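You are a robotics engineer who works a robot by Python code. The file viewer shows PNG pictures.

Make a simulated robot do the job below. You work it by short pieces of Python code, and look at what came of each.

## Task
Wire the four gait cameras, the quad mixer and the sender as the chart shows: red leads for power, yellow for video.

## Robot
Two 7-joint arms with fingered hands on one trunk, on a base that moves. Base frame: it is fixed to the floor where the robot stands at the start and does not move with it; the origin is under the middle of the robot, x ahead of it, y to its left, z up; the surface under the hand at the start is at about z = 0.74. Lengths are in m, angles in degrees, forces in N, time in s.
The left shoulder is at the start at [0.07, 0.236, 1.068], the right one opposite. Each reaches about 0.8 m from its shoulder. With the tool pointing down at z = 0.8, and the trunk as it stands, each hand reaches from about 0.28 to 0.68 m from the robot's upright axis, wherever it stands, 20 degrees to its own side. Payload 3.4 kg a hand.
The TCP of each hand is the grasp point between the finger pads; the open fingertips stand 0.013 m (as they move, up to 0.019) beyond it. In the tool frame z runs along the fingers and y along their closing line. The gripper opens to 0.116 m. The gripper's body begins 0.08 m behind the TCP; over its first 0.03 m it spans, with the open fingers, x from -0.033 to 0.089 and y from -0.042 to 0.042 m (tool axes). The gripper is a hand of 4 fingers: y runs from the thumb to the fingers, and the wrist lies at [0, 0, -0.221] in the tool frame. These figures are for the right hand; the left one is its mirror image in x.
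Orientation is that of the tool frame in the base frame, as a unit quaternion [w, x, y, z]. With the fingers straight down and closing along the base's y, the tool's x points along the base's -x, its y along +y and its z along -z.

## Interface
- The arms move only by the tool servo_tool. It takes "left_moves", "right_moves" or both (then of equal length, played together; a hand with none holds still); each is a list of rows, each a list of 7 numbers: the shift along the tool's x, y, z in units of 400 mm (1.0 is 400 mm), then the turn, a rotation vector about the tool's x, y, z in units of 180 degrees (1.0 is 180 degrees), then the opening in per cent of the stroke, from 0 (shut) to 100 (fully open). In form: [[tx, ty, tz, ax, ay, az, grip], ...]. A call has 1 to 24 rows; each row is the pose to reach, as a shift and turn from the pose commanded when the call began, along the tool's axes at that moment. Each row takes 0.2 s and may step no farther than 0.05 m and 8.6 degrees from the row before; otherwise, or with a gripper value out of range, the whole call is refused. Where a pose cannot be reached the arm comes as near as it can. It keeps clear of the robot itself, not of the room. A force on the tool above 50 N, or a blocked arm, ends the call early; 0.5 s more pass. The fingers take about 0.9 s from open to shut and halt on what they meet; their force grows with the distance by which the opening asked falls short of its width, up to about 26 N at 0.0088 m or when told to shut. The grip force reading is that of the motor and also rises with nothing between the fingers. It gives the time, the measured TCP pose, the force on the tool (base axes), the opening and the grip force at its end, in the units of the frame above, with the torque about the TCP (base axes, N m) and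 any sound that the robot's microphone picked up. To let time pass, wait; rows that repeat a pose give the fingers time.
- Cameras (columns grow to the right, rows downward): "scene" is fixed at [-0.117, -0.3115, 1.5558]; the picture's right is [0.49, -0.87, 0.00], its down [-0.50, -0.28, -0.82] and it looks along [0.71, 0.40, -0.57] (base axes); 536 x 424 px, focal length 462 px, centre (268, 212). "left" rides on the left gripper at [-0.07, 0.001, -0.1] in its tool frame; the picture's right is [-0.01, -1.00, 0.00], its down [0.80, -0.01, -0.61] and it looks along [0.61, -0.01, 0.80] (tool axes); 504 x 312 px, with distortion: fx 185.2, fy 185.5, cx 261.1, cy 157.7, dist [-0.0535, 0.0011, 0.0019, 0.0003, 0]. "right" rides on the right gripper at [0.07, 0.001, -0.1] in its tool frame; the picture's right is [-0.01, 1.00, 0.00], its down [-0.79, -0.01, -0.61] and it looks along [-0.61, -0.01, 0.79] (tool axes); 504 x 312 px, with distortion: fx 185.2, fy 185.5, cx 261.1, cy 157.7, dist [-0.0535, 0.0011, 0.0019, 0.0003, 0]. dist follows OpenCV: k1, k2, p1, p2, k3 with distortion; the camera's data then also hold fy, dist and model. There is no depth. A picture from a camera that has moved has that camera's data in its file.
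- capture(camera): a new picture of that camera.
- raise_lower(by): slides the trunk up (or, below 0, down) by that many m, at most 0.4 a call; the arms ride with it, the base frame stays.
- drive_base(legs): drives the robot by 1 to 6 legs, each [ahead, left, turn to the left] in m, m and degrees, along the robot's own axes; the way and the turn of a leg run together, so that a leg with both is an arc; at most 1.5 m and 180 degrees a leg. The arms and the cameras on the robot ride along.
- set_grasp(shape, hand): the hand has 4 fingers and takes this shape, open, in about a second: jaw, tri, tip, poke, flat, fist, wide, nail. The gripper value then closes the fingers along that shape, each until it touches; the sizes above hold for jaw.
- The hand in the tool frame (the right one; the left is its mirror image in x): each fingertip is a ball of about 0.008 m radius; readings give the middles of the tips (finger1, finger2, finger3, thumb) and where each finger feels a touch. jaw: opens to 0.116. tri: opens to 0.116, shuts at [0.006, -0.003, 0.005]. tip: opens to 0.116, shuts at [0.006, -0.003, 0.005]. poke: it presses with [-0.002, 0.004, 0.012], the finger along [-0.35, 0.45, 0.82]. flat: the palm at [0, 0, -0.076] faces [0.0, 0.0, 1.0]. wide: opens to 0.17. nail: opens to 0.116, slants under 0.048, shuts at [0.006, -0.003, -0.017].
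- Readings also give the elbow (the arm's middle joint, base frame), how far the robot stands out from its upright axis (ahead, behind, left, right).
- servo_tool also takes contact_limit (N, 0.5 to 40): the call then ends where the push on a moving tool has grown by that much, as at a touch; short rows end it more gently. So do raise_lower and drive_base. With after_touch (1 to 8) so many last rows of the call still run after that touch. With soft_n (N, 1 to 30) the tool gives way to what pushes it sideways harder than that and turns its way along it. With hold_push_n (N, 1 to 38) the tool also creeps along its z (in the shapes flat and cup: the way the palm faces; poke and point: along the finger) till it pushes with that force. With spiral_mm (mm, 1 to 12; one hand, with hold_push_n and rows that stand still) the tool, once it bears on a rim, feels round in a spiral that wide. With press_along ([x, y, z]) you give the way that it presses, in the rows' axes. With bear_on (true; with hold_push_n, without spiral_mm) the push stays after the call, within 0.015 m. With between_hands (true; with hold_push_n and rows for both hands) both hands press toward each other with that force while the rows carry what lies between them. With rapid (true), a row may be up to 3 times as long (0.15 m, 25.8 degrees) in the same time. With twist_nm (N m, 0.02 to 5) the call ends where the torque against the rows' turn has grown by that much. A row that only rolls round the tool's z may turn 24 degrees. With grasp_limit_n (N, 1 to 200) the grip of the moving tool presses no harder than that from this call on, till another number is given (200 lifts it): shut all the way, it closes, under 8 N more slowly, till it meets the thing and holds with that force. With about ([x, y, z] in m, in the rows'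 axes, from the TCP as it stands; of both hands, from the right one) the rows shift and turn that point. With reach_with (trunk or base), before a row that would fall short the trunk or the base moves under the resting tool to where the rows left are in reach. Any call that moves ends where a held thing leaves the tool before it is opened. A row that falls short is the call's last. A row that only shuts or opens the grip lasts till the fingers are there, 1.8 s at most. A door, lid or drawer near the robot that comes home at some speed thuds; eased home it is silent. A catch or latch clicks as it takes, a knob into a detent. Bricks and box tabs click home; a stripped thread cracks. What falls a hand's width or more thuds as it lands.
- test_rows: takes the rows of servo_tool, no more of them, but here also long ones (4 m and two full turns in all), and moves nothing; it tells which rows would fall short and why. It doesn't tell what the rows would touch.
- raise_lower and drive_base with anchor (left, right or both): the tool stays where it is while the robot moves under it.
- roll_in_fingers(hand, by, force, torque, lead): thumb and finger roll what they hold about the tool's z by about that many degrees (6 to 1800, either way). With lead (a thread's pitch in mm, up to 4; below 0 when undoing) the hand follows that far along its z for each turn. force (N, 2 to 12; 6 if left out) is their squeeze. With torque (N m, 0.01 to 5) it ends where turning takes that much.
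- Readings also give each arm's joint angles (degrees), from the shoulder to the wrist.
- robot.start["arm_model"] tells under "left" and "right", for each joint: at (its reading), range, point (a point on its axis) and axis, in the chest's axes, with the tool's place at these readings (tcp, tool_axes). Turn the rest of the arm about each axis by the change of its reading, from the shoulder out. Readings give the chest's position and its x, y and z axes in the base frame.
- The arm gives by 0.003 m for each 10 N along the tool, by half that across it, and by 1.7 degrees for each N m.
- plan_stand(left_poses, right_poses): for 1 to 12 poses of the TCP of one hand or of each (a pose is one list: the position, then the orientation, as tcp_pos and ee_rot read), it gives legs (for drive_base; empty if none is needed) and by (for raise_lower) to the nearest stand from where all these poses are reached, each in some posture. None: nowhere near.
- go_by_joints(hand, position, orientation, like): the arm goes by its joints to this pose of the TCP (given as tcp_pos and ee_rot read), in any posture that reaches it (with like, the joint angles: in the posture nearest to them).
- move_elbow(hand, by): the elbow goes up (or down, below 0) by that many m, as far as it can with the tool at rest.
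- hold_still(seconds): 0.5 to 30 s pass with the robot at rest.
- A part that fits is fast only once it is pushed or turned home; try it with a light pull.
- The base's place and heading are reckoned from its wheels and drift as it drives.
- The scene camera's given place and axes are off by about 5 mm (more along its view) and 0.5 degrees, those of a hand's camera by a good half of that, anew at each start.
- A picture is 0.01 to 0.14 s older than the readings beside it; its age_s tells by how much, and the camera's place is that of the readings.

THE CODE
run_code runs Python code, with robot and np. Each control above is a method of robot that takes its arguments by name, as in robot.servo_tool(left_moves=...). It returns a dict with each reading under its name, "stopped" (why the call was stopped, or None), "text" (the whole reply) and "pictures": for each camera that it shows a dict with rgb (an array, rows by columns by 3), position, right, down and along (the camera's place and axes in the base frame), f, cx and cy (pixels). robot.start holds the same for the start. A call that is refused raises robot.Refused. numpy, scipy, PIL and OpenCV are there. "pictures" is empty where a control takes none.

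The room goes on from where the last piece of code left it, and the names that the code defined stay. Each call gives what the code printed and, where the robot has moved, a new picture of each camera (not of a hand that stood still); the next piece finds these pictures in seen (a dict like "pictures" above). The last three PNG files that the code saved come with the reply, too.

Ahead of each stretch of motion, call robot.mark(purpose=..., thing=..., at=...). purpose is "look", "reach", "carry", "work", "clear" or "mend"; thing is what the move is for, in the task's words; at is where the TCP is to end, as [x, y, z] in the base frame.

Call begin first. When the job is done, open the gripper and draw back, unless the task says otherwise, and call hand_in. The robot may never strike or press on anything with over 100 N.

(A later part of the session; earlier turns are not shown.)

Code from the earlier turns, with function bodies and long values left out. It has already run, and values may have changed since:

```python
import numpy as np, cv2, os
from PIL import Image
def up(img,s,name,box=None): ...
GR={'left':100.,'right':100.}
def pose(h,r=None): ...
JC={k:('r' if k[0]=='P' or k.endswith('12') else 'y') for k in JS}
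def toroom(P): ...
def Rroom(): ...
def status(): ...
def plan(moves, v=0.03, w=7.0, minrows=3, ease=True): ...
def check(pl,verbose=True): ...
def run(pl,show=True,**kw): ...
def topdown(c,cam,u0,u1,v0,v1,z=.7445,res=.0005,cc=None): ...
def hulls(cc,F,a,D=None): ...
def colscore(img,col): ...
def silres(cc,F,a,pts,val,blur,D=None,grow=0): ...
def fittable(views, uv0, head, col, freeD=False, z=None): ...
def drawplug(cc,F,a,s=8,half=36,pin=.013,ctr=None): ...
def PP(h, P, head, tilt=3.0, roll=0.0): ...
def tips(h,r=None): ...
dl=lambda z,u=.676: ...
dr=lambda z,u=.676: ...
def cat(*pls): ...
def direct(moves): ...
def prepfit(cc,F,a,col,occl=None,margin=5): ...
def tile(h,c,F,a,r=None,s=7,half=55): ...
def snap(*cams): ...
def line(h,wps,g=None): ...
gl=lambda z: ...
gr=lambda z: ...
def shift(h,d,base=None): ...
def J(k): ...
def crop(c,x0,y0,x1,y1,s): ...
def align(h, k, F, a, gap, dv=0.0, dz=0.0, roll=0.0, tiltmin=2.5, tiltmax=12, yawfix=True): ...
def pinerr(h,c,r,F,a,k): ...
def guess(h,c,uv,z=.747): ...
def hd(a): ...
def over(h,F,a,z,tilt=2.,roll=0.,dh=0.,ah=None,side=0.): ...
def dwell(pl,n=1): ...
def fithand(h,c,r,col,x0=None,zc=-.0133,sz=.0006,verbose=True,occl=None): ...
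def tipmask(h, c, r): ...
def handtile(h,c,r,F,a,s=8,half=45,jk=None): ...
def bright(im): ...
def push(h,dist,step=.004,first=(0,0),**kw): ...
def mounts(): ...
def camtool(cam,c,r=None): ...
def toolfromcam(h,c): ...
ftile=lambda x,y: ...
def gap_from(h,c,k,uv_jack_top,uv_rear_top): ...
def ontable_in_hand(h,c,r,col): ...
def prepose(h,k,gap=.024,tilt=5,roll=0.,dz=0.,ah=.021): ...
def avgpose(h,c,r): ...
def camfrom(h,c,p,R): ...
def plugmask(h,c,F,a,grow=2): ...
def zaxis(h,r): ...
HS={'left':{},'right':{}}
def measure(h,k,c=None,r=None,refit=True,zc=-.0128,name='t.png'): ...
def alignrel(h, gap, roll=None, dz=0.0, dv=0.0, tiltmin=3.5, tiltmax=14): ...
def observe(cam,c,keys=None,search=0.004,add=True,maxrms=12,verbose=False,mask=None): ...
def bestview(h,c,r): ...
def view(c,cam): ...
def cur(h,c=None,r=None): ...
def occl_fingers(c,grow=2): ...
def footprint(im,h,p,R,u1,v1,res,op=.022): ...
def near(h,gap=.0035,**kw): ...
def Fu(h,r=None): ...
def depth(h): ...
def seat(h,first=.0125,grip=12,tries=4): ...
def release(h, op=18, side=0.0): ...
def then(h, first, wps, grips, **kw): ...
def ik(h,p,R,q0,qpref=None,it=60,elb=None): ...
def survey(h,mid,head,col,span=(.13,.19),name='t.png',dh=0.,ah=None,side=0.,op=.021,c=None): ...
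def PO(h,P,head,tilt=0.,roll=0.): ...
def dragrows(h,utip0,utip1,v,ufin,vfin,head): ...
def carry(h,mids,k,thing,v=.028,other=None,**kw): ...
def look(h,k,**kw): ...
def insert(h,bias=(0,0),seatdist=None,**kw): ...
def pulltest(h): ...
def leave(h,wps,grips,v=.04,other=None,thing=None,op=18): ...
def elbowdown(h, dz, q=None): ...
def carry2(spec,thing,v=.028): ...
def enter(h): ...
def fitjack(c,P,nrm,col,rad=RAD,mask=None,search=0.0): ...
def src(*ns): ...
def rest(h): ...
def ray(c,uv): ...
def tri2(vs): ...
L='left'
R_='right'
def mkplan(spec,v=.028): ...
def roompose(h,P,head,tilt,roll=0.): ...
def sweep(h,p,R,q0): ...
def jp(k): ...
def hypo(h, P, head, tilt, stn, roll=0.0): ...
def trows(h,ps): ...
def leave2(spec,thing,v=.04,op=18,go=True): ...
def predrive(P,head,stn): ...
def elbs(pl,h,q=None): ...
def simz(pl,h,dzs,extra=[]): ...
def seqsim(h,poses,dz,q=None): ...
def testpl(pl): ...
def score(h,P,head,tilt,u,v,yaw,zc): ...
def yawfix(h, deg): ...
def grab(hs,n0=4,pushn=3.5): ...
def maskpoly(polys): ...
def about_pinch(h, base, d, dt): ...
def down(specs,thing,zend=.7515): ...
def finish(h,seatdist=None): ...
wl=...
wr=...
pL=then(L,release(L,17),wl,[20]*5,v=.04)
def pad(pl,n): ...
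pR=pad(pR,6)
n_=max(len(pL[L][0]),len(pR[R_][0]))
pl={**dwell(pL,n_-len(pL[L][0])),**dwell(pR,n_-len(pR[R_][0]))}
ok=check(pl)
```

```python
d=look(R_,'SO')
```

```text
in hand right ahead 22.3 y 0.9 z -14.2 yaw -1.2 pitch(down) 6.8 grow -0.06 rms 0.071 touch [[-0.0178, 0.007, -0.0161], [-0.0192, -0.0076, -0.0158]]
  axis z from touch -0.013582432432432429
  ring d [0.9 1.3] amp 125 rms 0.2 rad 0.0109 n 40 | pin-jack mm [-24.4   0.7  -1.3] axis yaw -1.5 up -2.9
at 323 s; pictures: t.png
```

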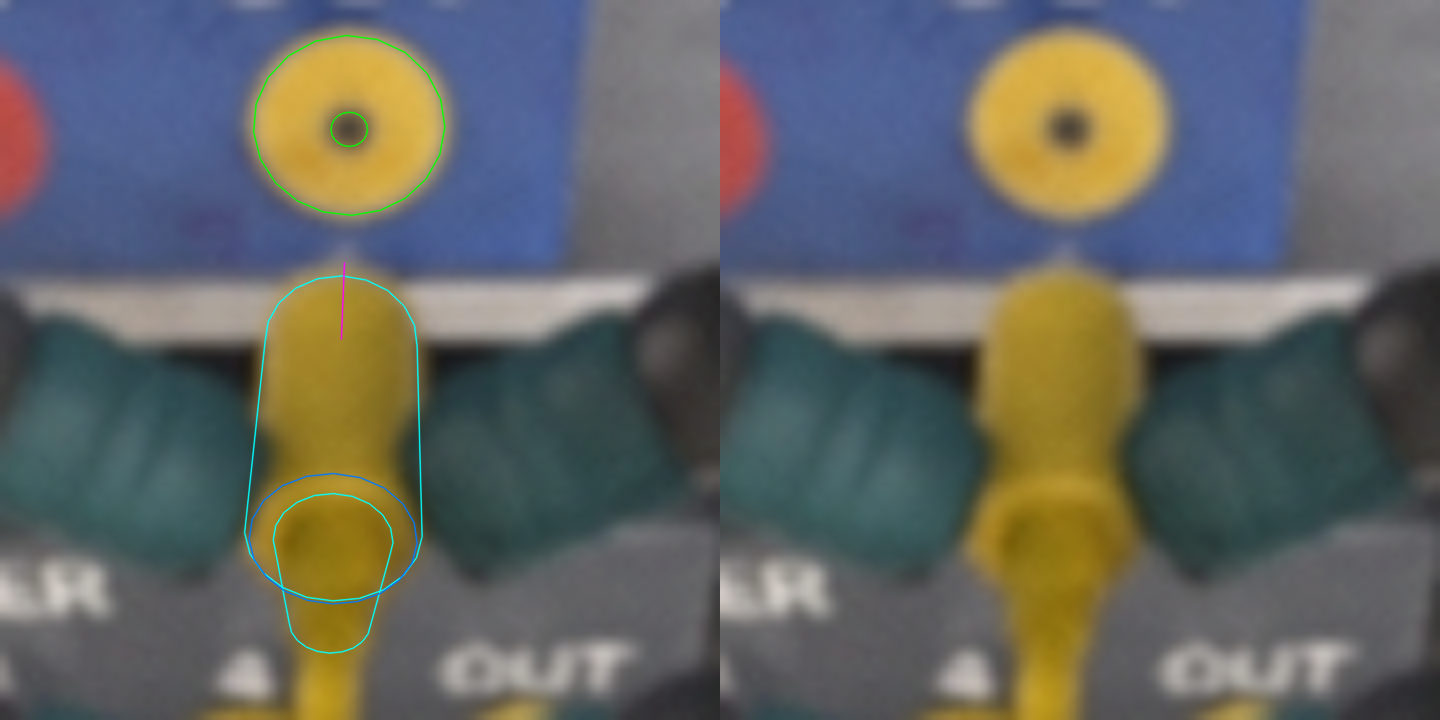

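```python
ok=insert('right',bias=(0,-.0002));print(ok);status()
sc=robot.capture(camera='scene')['pictures']['scene'];Image.fromarray(topdown(sc,'scene',0.30,0.80,-0.15,0.50,res=.0005)).save('t.png')
cl=robot.capture(camera='left')['pictures']['left']
F,a=survey('left',guess('left',cur('left',cl),(254,165))[:2],104,'y',c=cl,name='s.png',span=(.10,.13))
```

```text
ring d [0.5 1. ] amp 93 rms 0.1 rad 0.0107 n 29 | pin-jack mm [-2.5 -1.  -0.5] axis yaw -0.0 up -0.0
  enter: depth 4.3 F [-3.9  0.4 -0.6] gf 5.2  None
  went [11.6  0.9  1. ] F [-12.   -0.    0.4] M [0.0, -0.2, -0.02] gf 12.1 |  {'right_touch': [None, [-0.0171, 0.0071, -0.0166], [-0.0178, -0.0057, -0.0178], None], 'heard': 'snap'}
  seat: depth 15.9
  pull 6.3 mm -> -1.9 N None
  pull 8.3 mm -> 1.2 N None
  pull 9.1 mm -> 6.1 N None
True
t 329.4 stopped: None | base [0.3158, 0.1257, -3.3] chest [0.3184, 0.1276, 1.2975] {'right_touch': [None, [-0.0176, 0.0068, -0.017], [-0.0184, -0.0055, -0.0178], None], "right joints allow a turn about the tool's z of": [180.0, -160.0]}
  left uvz [0.4903 0.4499 0.7704] q [-32  26 -13 118  14 -80  30] elb [0.204 0.52  1.071] F [ 1.  -0.5 -0.4] open 0.0226 gf 0.0
  right uvz [0.73   0.1148 0.8632] q [ 27  28 -53 100  32 -91 -33] elb [ 0.528 -0.136  1.082] F [ 6.1 -0.2  0.9] open 0.0017 gf 12.3
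  plug mid (0.4888, 0.4802) head 105.7 grow 0.01 rms 0.109 []
at 329 s; pictures: scene, right, a.png, t.png, s.png
```

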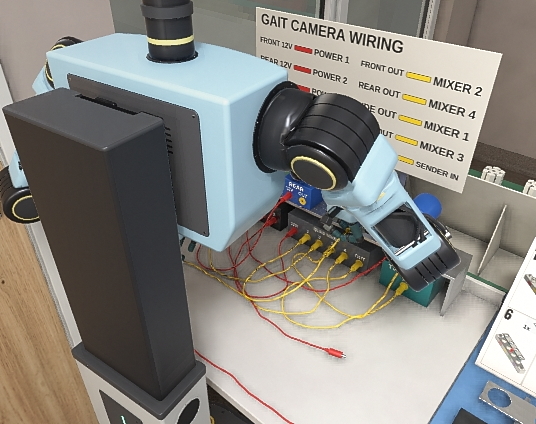

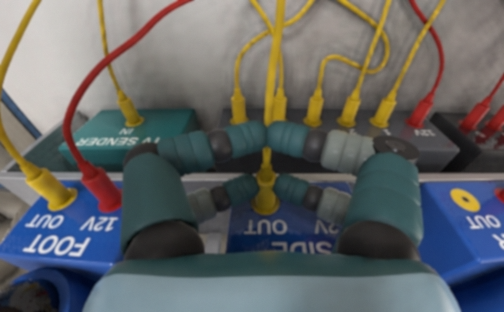

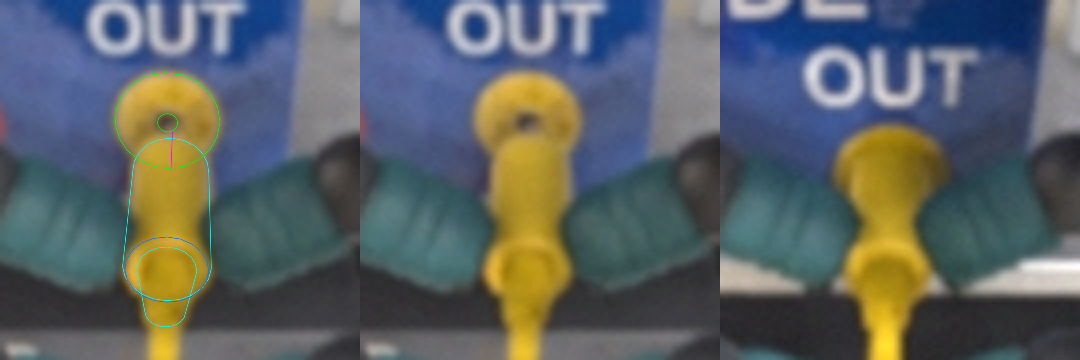

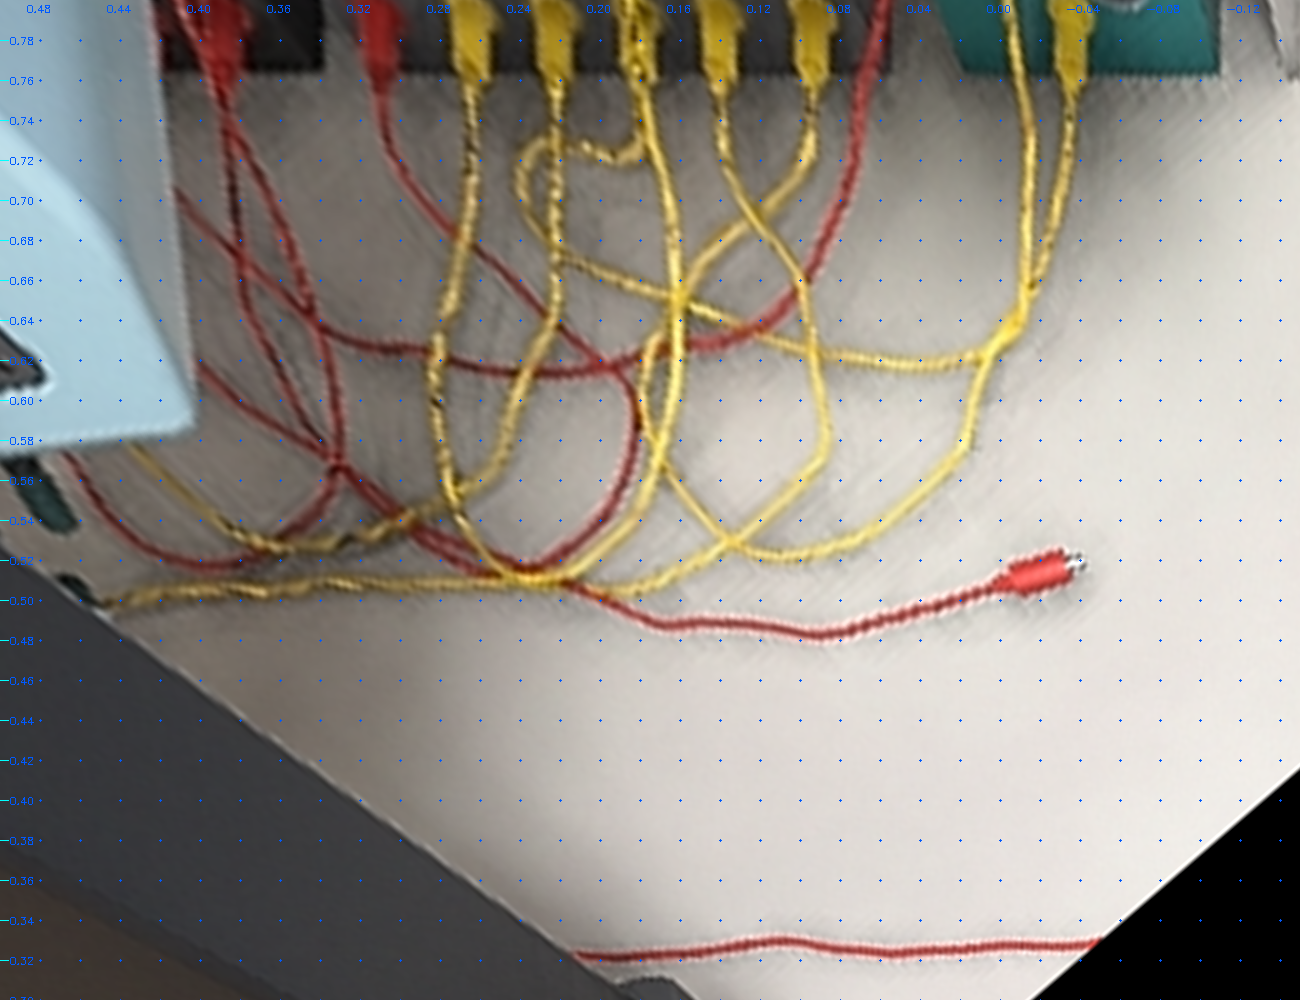

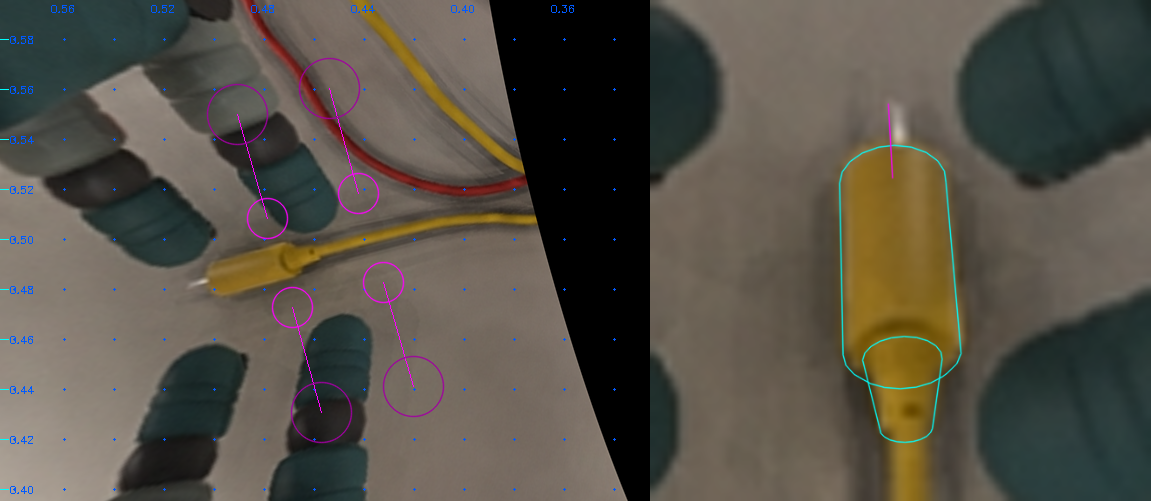

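```python
wr=[PP(R_,(.70,.11,.906),-3,4),PP(R_,(.61,.075,.885),-25,2),PP(R_,(.54,.015,.83),-60,0),PP(R_,(.515,-.010,.787),-73,0)]
pl=then(R_,release(R_,18),wr,[20]*4,v=.04);assert check(pl) and testpl(pl)
leave(R_,wr,[20]*4,thing='the red lead for SIDE 12V')
```

```text
sim right 17 rows end q [-23  43 -37 121  16 -75  39] margins [ 43  51  94  16 130  15 133] err 0.0000 elbow v -0.23..-0.13 zmin 1.07
every row is in reach
  sim right 17 rows end q [-23  43 -37 121  16 -75  39] margins [ 43  51  94  16 130  15 133] err 0.0000 elbow v -0.23..-0.13 zmin 1.07
t 334.1 stopped: None | base [0.3157, 0.1257, -3.3] chest [0.316, 0.1276, 1.2989] {"right joints allow a turn about the tool's z of": [150.0, -270.0]}
  left uvz [0.4893 0.4497 0.7712] q [-32  26 -13 118  14 -80  30] elb [0.205 0.523 1.074] F [-0.2 -0.4 -1.1] open 0.0226 gf 0.0
  right uvz [0.5081 0.0056 0.7688] q [-24  44 -37 121  16 -74  39] elb [ 0.343 -0.228  1.098] F [-0.2 -0.2  0.3] open 0.0231 gf 0.1
  miss right [-1.3 -2.6 -1.2] mm [ 0.1 -0.1  0.3]
at 334 s; pictures: scene, right
```

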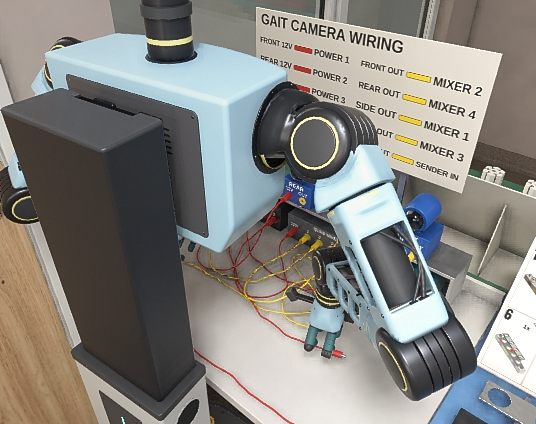

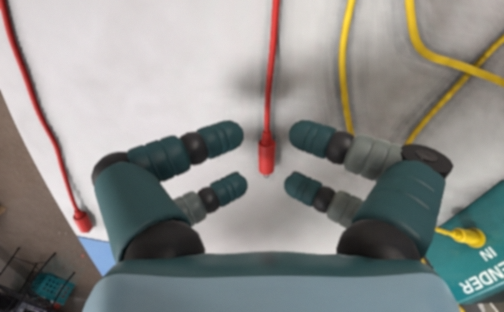

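```python
cr=robot.capture(camera='right')['pictures']['right'];cl=robot.capture(camera='left')['pictures']['left']
F,a=survey('right',guess('right',cur('right',cr),(266,158))[:2],-73,'r',c=cr,name='t.png',span=(.08,.11))
F,a=survey('left',guess('left',cur('left',cl),(254,165))[:2],104,'y',c=cl,name='s.png',span=(.08,.11))
down({L:dict(op=19,dh=-1.5,side=.0005),R_:dict(op=19)},'free plugs of the MIXER 4 lead and the POWER 3 lead')
ok=grab([L,R_]);print(ok)
```

```text
plug mid (0.5172, -0.0167) head -73.5 grow -0.18 rms 0.072 []
  plug mid (0.4887, 0.4808) head 105.8 grow -0.02 rms 0.095 []
  left tips z [0.7496 0.7501 0.7492 0.7491] y [ 0.0074  0.0119 -0.0124 -0.0065] ysum 24.3 F [0.3, 0.6, 3.3] gf 4.3 open 0.0013 zaxis -0.015149999999999999 [None, [0.0181, 0.0069, -0.0173], [0.0187, -0.0066, -0.016], None] None 337.9
  right tips z [0.7492 0.7491 0.749  0.7494] y [ 0.0085  0.012  -0.0129 -0.0058] ysum 24.9 F [-0.2, 0.0, 2.0] gf 4.6 open 0.0021 zaxis -0.015096153846153846 [[0.018, 0.0034, -0.012], [-0.0185, 0.0063, -0.0168], [-0.0194, -0.0069, -0.0161], None] None 337.9
True
at 338 s; pictures: scene, right, left, t.png, s.png
```

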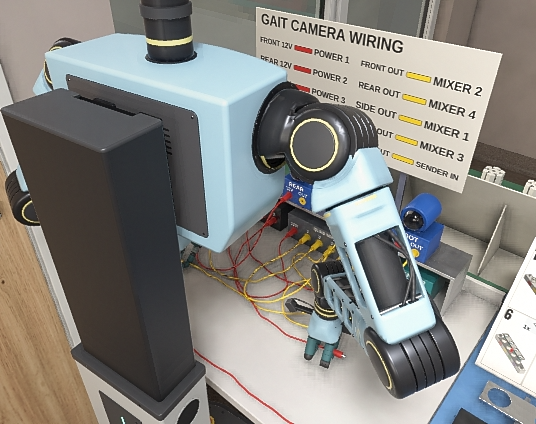

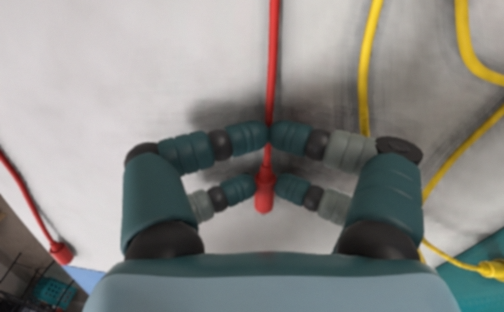

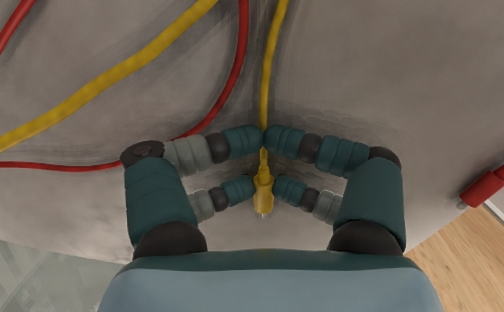

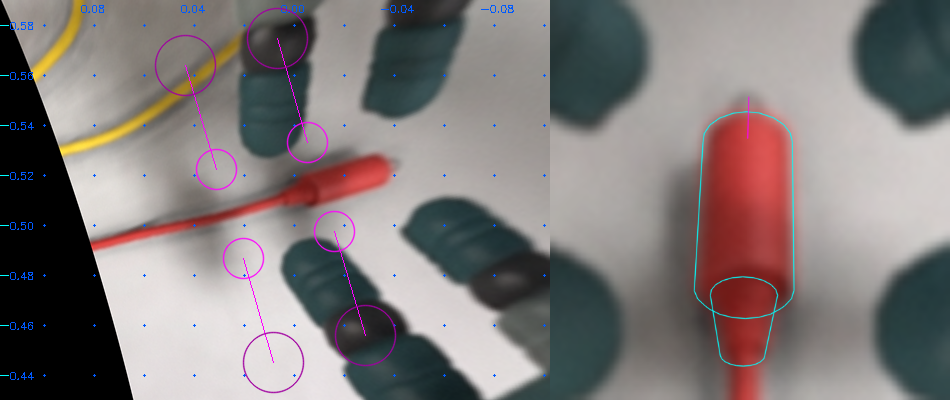

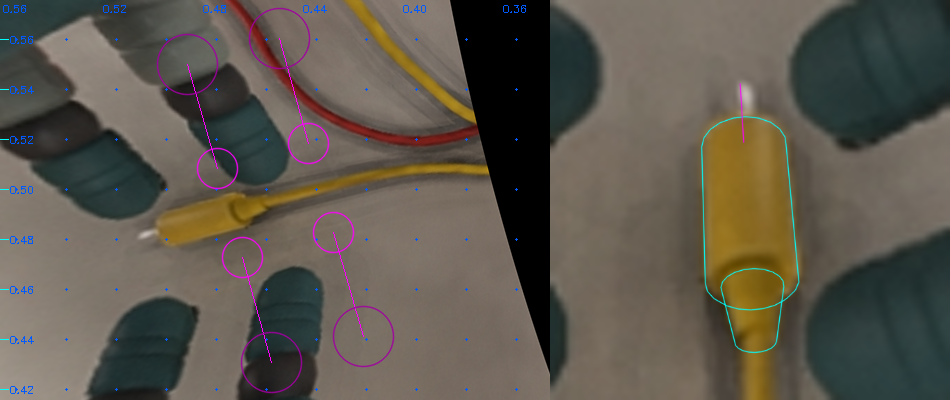

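```python
mids=[PP(L,(0.495,0.435,0.80),90,0),PP(L,(0.52,0.345,0.848),52,1),PP(L,(0.59,0.283,0.883),15,2,1),PP(L,(0.675,0.273,0.886),0,4,3)]
wl=[shift(L,(0,0,.014))]+mids+[prepose(L,'RO',tilt=4,dz=-.001,roll=3)]
pl=dwell(plan({L:line(L,wl)},v=.028));assert check(pl) and testpl(pl)
carry(L,mids,'RO','yellow lead',roll=3,dz=-.001)
```

```text
sim left 22 rows end q [ 26  11 -53  91  23 -98 -45] margins [ 37  34  93  20 141  11 127] err 0.0000 elbow v 0.47..0.53 zmin 1.04
every row is in reach
  sim left 22 rows end q [ 26  11 -53  91  23 -98 -45] margins [ 37  34  93  20 141  11 127] err 0.0000 elbow v 0.47..0.53 zmin 1.04
t 343.3 stopped: None | base [0.3158, 0.1257, -3.3] chest [0.3159, 0.1268, 1.2989] {'left_touch': [None, [0.0182, 0.0066, -0.0166], [0.0189, -0.0076, -0.0156], None], 'right_touch': [None, [-0.0186, 0.0068, -0.016], [-0.0186, -0.0069, -0.0172], None], "left joints allow a turn about the tool's z of": [150.0, -110.0]}
  left uvz [0.6925 0.2762 0.8634] q [ 26  11 -53  92  23 -98 -45] elb [0.454 0.473 1.062] F [-0.3 -0.9 -1.6] open 0.0012 gf 5.0
  right uvz [0.5121 0.0078 0.7315] q [-21  40 -39 112  14 -70  38] elb [ 0.345 -0.212  1.084] F [-0.5 -0.2  3.7] open 0.0016 gf 5.0
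  miss left [ 0.7  1.2 -1. ] mm [0.1 0.1 0.2]
at 343 s; pictures: scene, left
```

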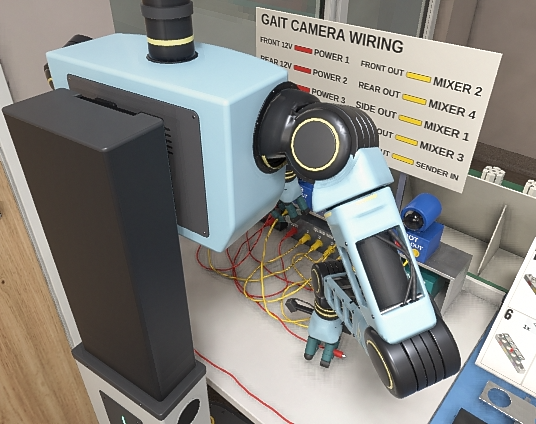

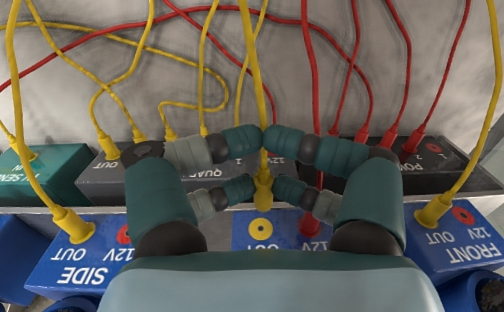

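```python
d=look(L,'RO')
```

```text
in hand left ahead 22.4 y -0.8 z -14.2 yaw -0.7 pitch(down) 5.7 grow -0.03 rms 0.090 touch [[0.0182, 0.0066, -0.0166], [0.0189, -0.0076, -0.0156]]
  axis z from touch -0.013639603960396042
  ring d [0.4 0.4] amp 174 rms 0.1 rad 0.0108 n 40 | pin-jack mm [-21.9   2.   -1.7] axis yaw 0.9 up -1.8
at 343 s; pictures: t.png
```

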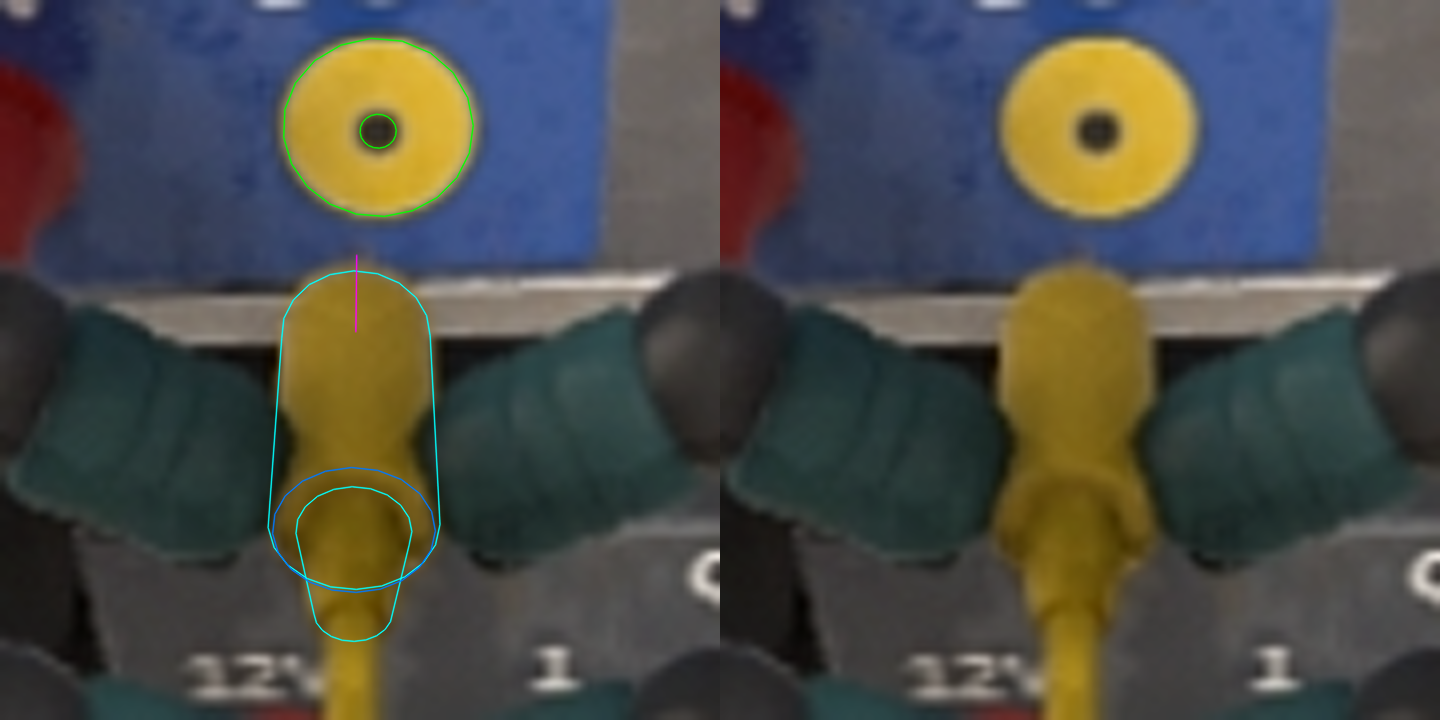

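```python
yawfix(L,-.7)
ok=insert('left',bias=(.0001,-.0001));print(ok);status()
```

```text
ring d [0.2 0.6] amp 95 rms 0.2 rad 0.0108 n 30 | pin-jack mm [-3.5  0.5 -0.2] axis yaw -0.3 up 0.1
  enter: depth 7.2 F [-3.2 -0.6 -0.2] gf 4.9  None
  went [ 8.5 -1.2 -1.2] F [-11.7  -0.6   0.6] M [-0.02, -0.21, 0.01] gf 12.3 |  {'left_touch': [None, [0.0179, 0.0081, -0.0174], [0.0189, -0.0059, -0.0171], None], 'right_touch': [None, [-0.018, 0.0056, -0.0163], [-0.019, -0.0068, -0.0166], None], 'heard': 'snap'}
  seat: depth 15.6
  pull 6.2 mm -> 0.5 N None
  pull 7.2 mm -> 3.2 N None
True
t 349.3 stopped: None | base [0.3158, 0.1257, -3.3] chest [0.3167, 0.1254, 1.2989] {'left_touch': [None, [0.019, 0.0069, -0.0173], [0.0184, -0.0066, -0.0173], None], 'right_touch': [None, [-0.019, 0.007, -0.0169], [-0.0192, -0.007, -0.0175], None], "left joints allow a turn about the tool's z of": [150.0, -100.0]}
  left uvz [0.7286 0.2752 0.8628] q [ 30   9 -52  84  23 -94 -48] elb [0.474 0.46  1.075] F [ 3.2 -1.2  0.7] open 0.0006 gf 11.5
  right uvz [0.5116 0.0074 0.7309] q [-22  40 -39 112  14 -70  38] elb [ 0.345 -0.212  1.084] F [-1.4 -0.3  4. ] open 0.0016 gf 4.6
at 349 s; pictures: scene, left, a.png
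```

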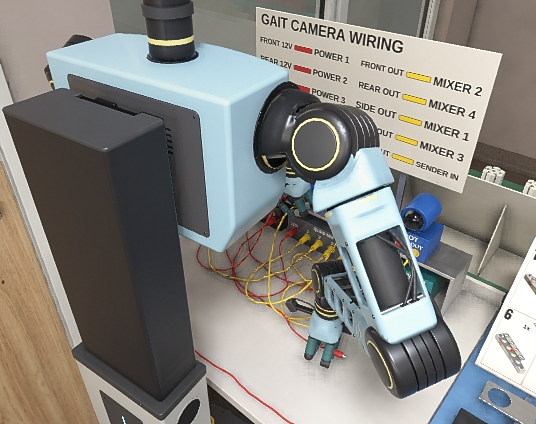

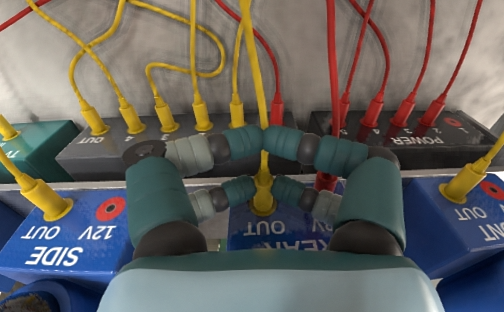

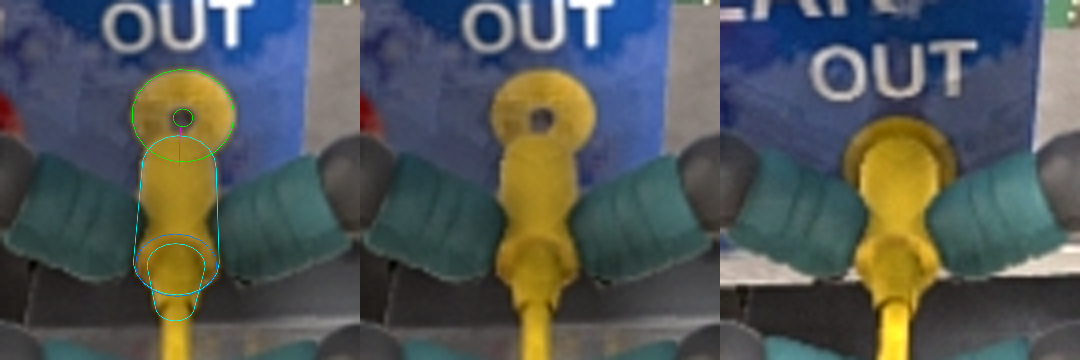

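```python
F1,a1=fittable([('left',HS[L]['cv'])],guess('left',HS[L]['cv'],(442,157))[:2],88,'r')
P1l=toroom(F1-a1*.021);h1=np.degrees(np.arctan2(*(a1@Rroom())[[1,0]]));print(P1l,h1)
wl=[PP(L,(.70,.276,.906),3,4,2),PP(L,(.585,.32,.875),35,2),PP(L,(.44,.395,.82),76,0),PP(L,(P1l[0]+.002,P1l[1],.787),h1,0)]
wr=[shift(R_,(0,0,.014)),PP(R_,(.53,.02,.805),-60,0),PP(R_,(.565,.09,.858),-32,1),PP(R_,(.625,.148,.886),-6,3,-2),PP(R_,(.68,.157,.886),0,4,-3),prepose(R_,'S12',tilt=4,dz=-.001,roll=-3)]
pL=then(L,release(L,18),wl,[20]*4,v=.04);pR=dwell(plan({R_:line(R_,wr)},v=.028));print(len(pL[L][0]),len(pR[R_][0]))
pR=pad(pR,5);n_=max(len(pL[L][0]),len(pR[R_][0]));pl={**dwell(pL,n_-len(pL[L][0])),**dwell(pR,n_-len(pR[R_][0]))}
ok=check(pl);print(elbs(pl,L)[::4]);print([round(float(np.linalg.norm(a_[0]-b_[0])),2) for a_,b_ in zip(pl[L][0],pl[R_][0])]);print(ok,testpl(pl))
```

```text
plug mid (0.3276, 0.4350) head 91.3 grow -0.53 rms 0.222 []
[0.3278 0.4285 0.747 ] 91.31896903126123
20 17
  sim left 22 rows end q [-59  39 -22 127  -1 -61  38] margins [  7  32  95  15 140  10 124] err 0.0000 elbow v 0.46..0.56 zmin 1.04
  sim right 22 rows end q [ 29  19 -57  97  29 -98 -27] margins [ 45  42  88  20 135  13 134] err 0.0000 elbow v -0.22..-0.10 zmin 1.05
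[[0.474 0.46  1.073]
 [0.461 0.47  1.067]
 [0.372 0.499 1.041]
 [0.275 0.525 1.049]
 [0.18  0.551 1.103]
 [0.129 0.562 1.163]]
[0.37, 0.37, 0.37, 0.37, 0.36, 0.34, 0.32, 0.29, 0.27, 0.25, 0.24, 0.23, 0.24, 0.24, 0.25, 0.27, 0.31, 0.35, 0.41, 0.45, 0.46, 0.46]
every row is in reach
True True
at 349 s; pictures: scene
```

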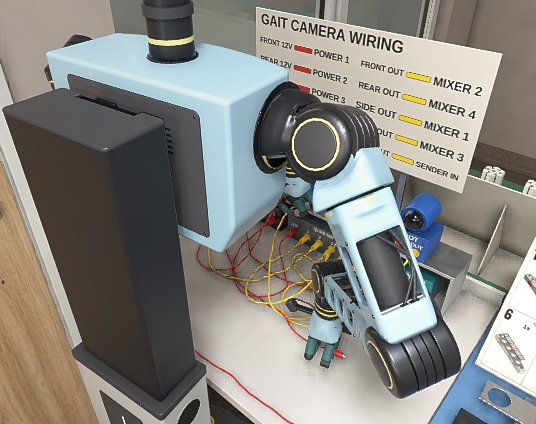

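```python
HS[R_]['roll']=-3.
robot.mark(purpose="carry",thing="red lead to SIDE 12V",at=[float(x) for x in wr[-1][0]]);run(pl)
```

```text
t 354.7 stopped: None | base [0.3157, 0.1257, -3.3] chest [0.3167, 0.1295, 1.3002] {'right_touch': [None, [-0.0178, 0.0059, -0.0166], [-0.019, -0.008, -0.017], None], "left joints allow a turn about the tool's z of": [260.0, -160.0], "right joints allow a turn about the tool's z of": [150.0, -170.0]}
  left uvz [0.3296 0.4064 0.7694] q [-59  39 -23 127  -2 -61  39] elb [0.132 0.566 1.163] F [ 0.5 -0.2  0.5] open 0.0231 gf 0.0
  right uvz [0.6961 0.1579 0.8632] q [ 28  20 -57  98  28 -98 -27] elb [ 0.529 -0.095  1.073] F [ 0.5 -0.  -0.7] open 0.0017 gf 4.9
  miss left [-0.6 -3.2 -0.6] mm [-0.1  0.1  0.1]
  miss right [-0.9  0.9 -1.1] mm [-0.2 -0.1 -0.3]
at 355 s; pictures: scene, right, left
```

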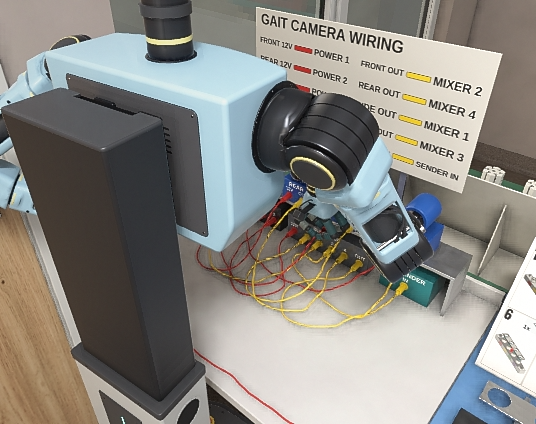

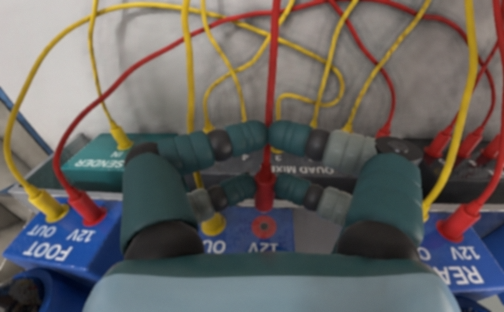

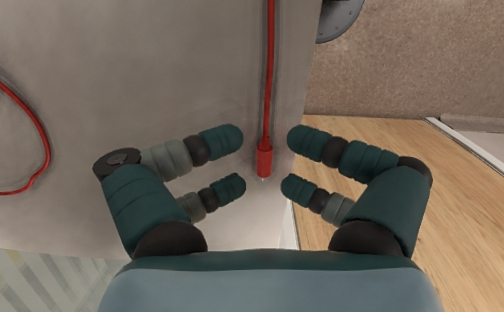

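```python
d=look(R_,'S12')
```

```text
in hand right ahead 21.6 y 0.1 z -14.2 yaw -1.8 pitch(down) 0.9 grow -0.62 rms 0.083 touch [[-0.0178, 0.0059, -0.0166], [-0.019, -0.008, -0.017]]
  axis z from touch -0.015725909090909096
  ring d [-0.1 -0.1] amp 89 rms 0.1 rad 0.0108 n 37 | pin-jack mm [-24.5   0.1   1.4] axis yaw -1.8 up 3.4
at 355 s; pictures: t.png
```

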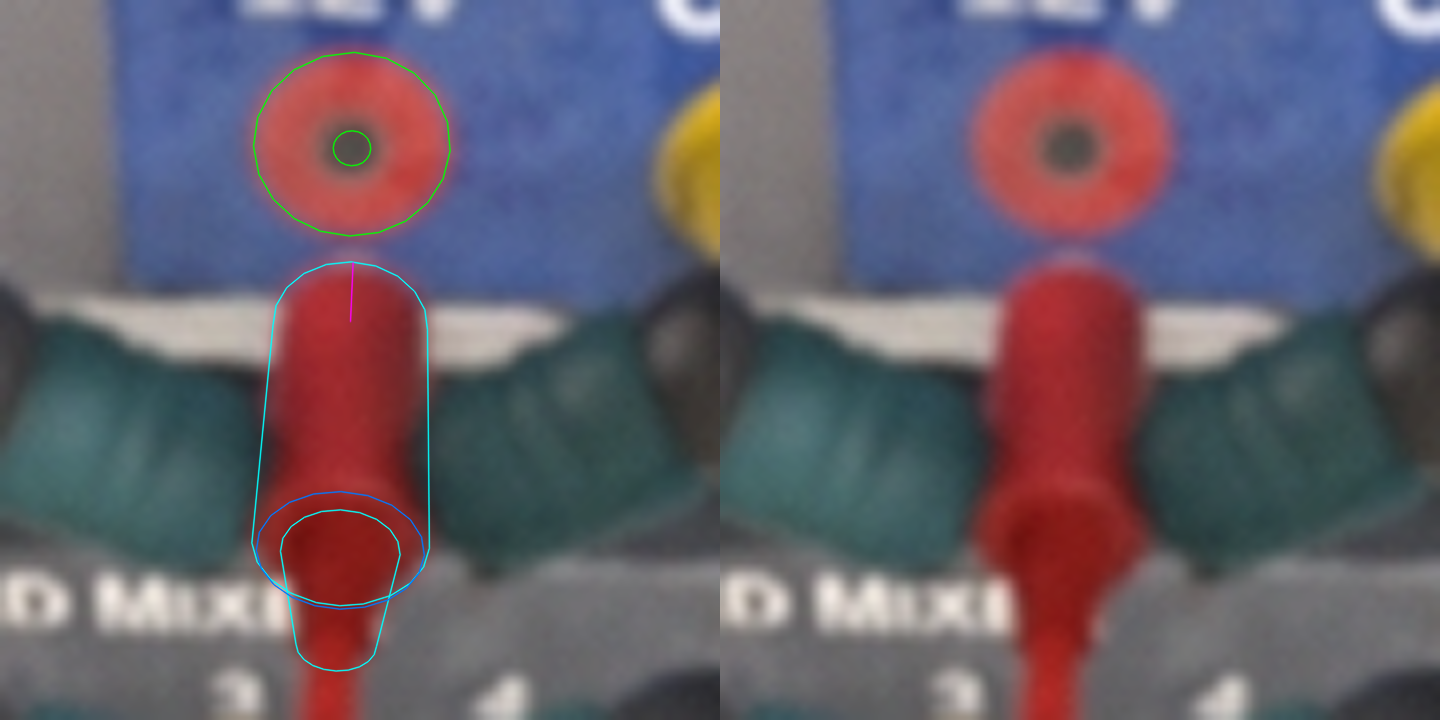

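```python
def setfit(h,ahead=None,pitch=None,yaw=None):
    S_=HS[h];x=S_['x'].copy();sg=1. if h=='left' else -1.
    if ahead is not None:x[0]=ahead/1000
    if pitch is not None:x[4]=np.radians(pitch)
    if yaw is not None:x[3]=np.radians(yaw)
    a=np.array([sg*np.cos(x[3])*np.cos(x[4]),np.sin(x[3])*np.cos(x[4]),np.sin(x[4])]);S_['a']=a;S_['F']=np.array([sg*.019,x[1],x[2]])+a*x[0];S_['x']=x
setfit(R_,22.0,3.2)
d=measure(R_,'S12',seen[R_],refit=False,name='t.png')
ok=insert('right');print(ok);status()
```

```text
ring d [-0.1 -0.1] amp 89 rms 0.1 rad 0.0108 n 38 | pin-jack mm [-24.    0.    0.2] axis yaw -1.9 up 1.1
  ring d [-0.   0.2] amp 61 rms 0.1 rad 0.0107 n 27 | pin-jack mm [-3.5 -0.5  0.3] axis yaw -0.1 up 0.5
  enter: depth 4.6 F [-4.   0.7 -0.7] gf 5.2  None
  went [ 7.2 -0.2  0. ] F [-9.1  0.   0.7] M [-0.03, -0.19, 0.01] gf 12.1 |  {'right_touch': [None, [-0.0183, 0.0062, -0.0177], [-0.0187, -0.0067, -0.0165], None], 'heard': 'snap'}
  seat: depth 11.7
  pull 5.1 mm -> -2.2 N None
  pull 7.2 mm -> 5.0 N None
True
t 364.5 stopped: None | base [0.3158, 0.1257, -3.3] chest [0.3183, 0.1277, 1.299] {'right_touch': [None, [-0.0179, 0.0054, -0.0169], [-0.0189, -0.0068, -0.0168], None], "right joints allow a turn about the tool's z of": [160.0, -160.0]}
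  left uvz [0.3304 0.4072 0.7684] q [-59  39 -23 127  -2 -61  39] elb [0.132 0.565 1.163] F [ 0.2 -1.  -0.6] open 0.0231 gf 0.1
  right uvz [0.7302 0.156  0.863 ] q [ 32  18 -56  90  31 -96 -33] elb [ 0.546 -0.085  1.082] F [5.  0.4 2.3] open 0.0015 gf 12.4
at 364 s; pictures: scene, right, t.png, a.png
```

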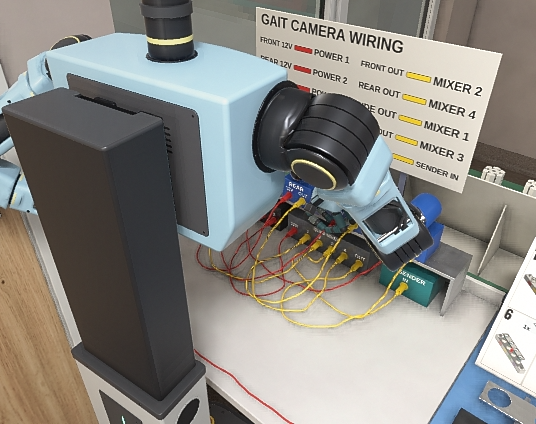

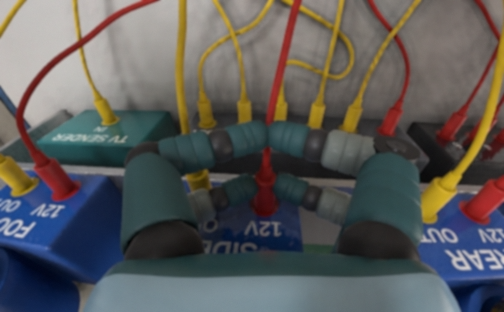

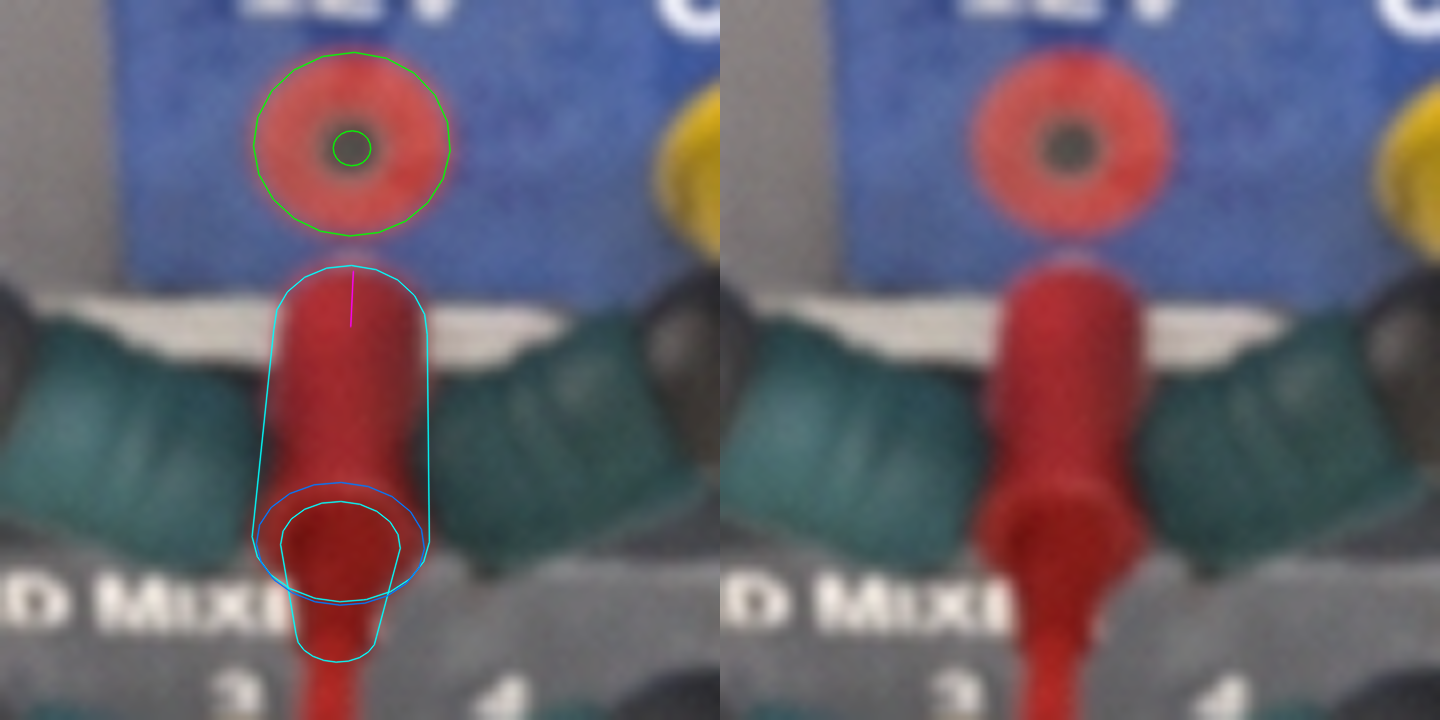

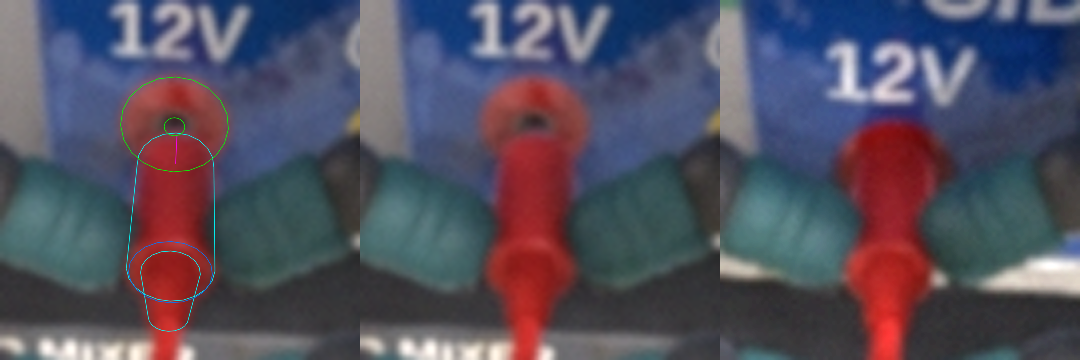

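```python
sc=seen['scene'];up(sc['rgb'],4,'t.png',(0,60,260,424))
print('stand  ->  rF12 margin, q, elbow')
for stn in[(.28,.182,30,1.299),(.28,.182,40,1.299),(.28,.21,35,1.299),(.28,.24,30,1.299),(.28,.24,35,1.299),(.28,.24,35,1.25),(.28,.27,25,1.299),(.28,.27,30,1.299),(.28,.22,45,1.299),(.26,.24,40,1.299)]:
    b=score('right',jp('F12'),0,4,*stn);print(stn,round(b[0]),None if b[1] is None else (np.round(b[1]).astype(int),np.round(b[2],2)))
```

```text
stand  ->  rF12 margin, q, elbow
(0.28, 0.182, 30, 1.299) -5 (array([ 65, -15, -92,  26,  71, -70, -14]), array([0.61, 0.21, 1.19]))
(0.28, 0.182, 40, 1.299) 20 (array([ 63,  10, -87,  56,  64, -74,   0]), array([0.68, 0.19, 1.18]))
(0.28, 0.21, 35, 1.299) 18 (array([ 63,   8, -88,  58,  64, -75,  -1]), array([0.68, 0.19, 1.18]))
(0.28, 0.24, 30, 1.299) 16 (array([ 63,   6, -89,  60,  63, -75,  -3]), array([0.67, 0.19, 1.17]))
(0.28, 0.24, 35, 1.299) 25 (array([ 65,  15, -93,  68,  66, -73,   3]), array([0.7 , 0.19, 1.18]))
(0.28, 0.24, 35, 1.25) 28 (array([ 68,  18, -90,  76,  67, -79,   5]), array([0.71, 0.18, 1.15]))
(0.28, 0.27, 25, 1.299) 15 (array([ 63,   5, -90,  62,  63, -75,  -4]), array([0.66, 0.19, 1.17]))
(0.28, 0.27, 30, 1.299) 24 (array([ 61,  14, -88,  70,  61, -76,   0]), array([0.68, 0.19, 1.17]))
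(0.28, 0.22, 45, 1.299) 38 (array([ 62,  28, -88,  77,  63, -75,   9]), array([0.73, 0.19, 1.18]))
(0.26, 0.24, 40, 1.299) 34 (array([ 64,  24, -90,  72,  66, -73,   3]), array([0.7 , 0.19, 1.18]))
at 364 s; pictures: t.png
```

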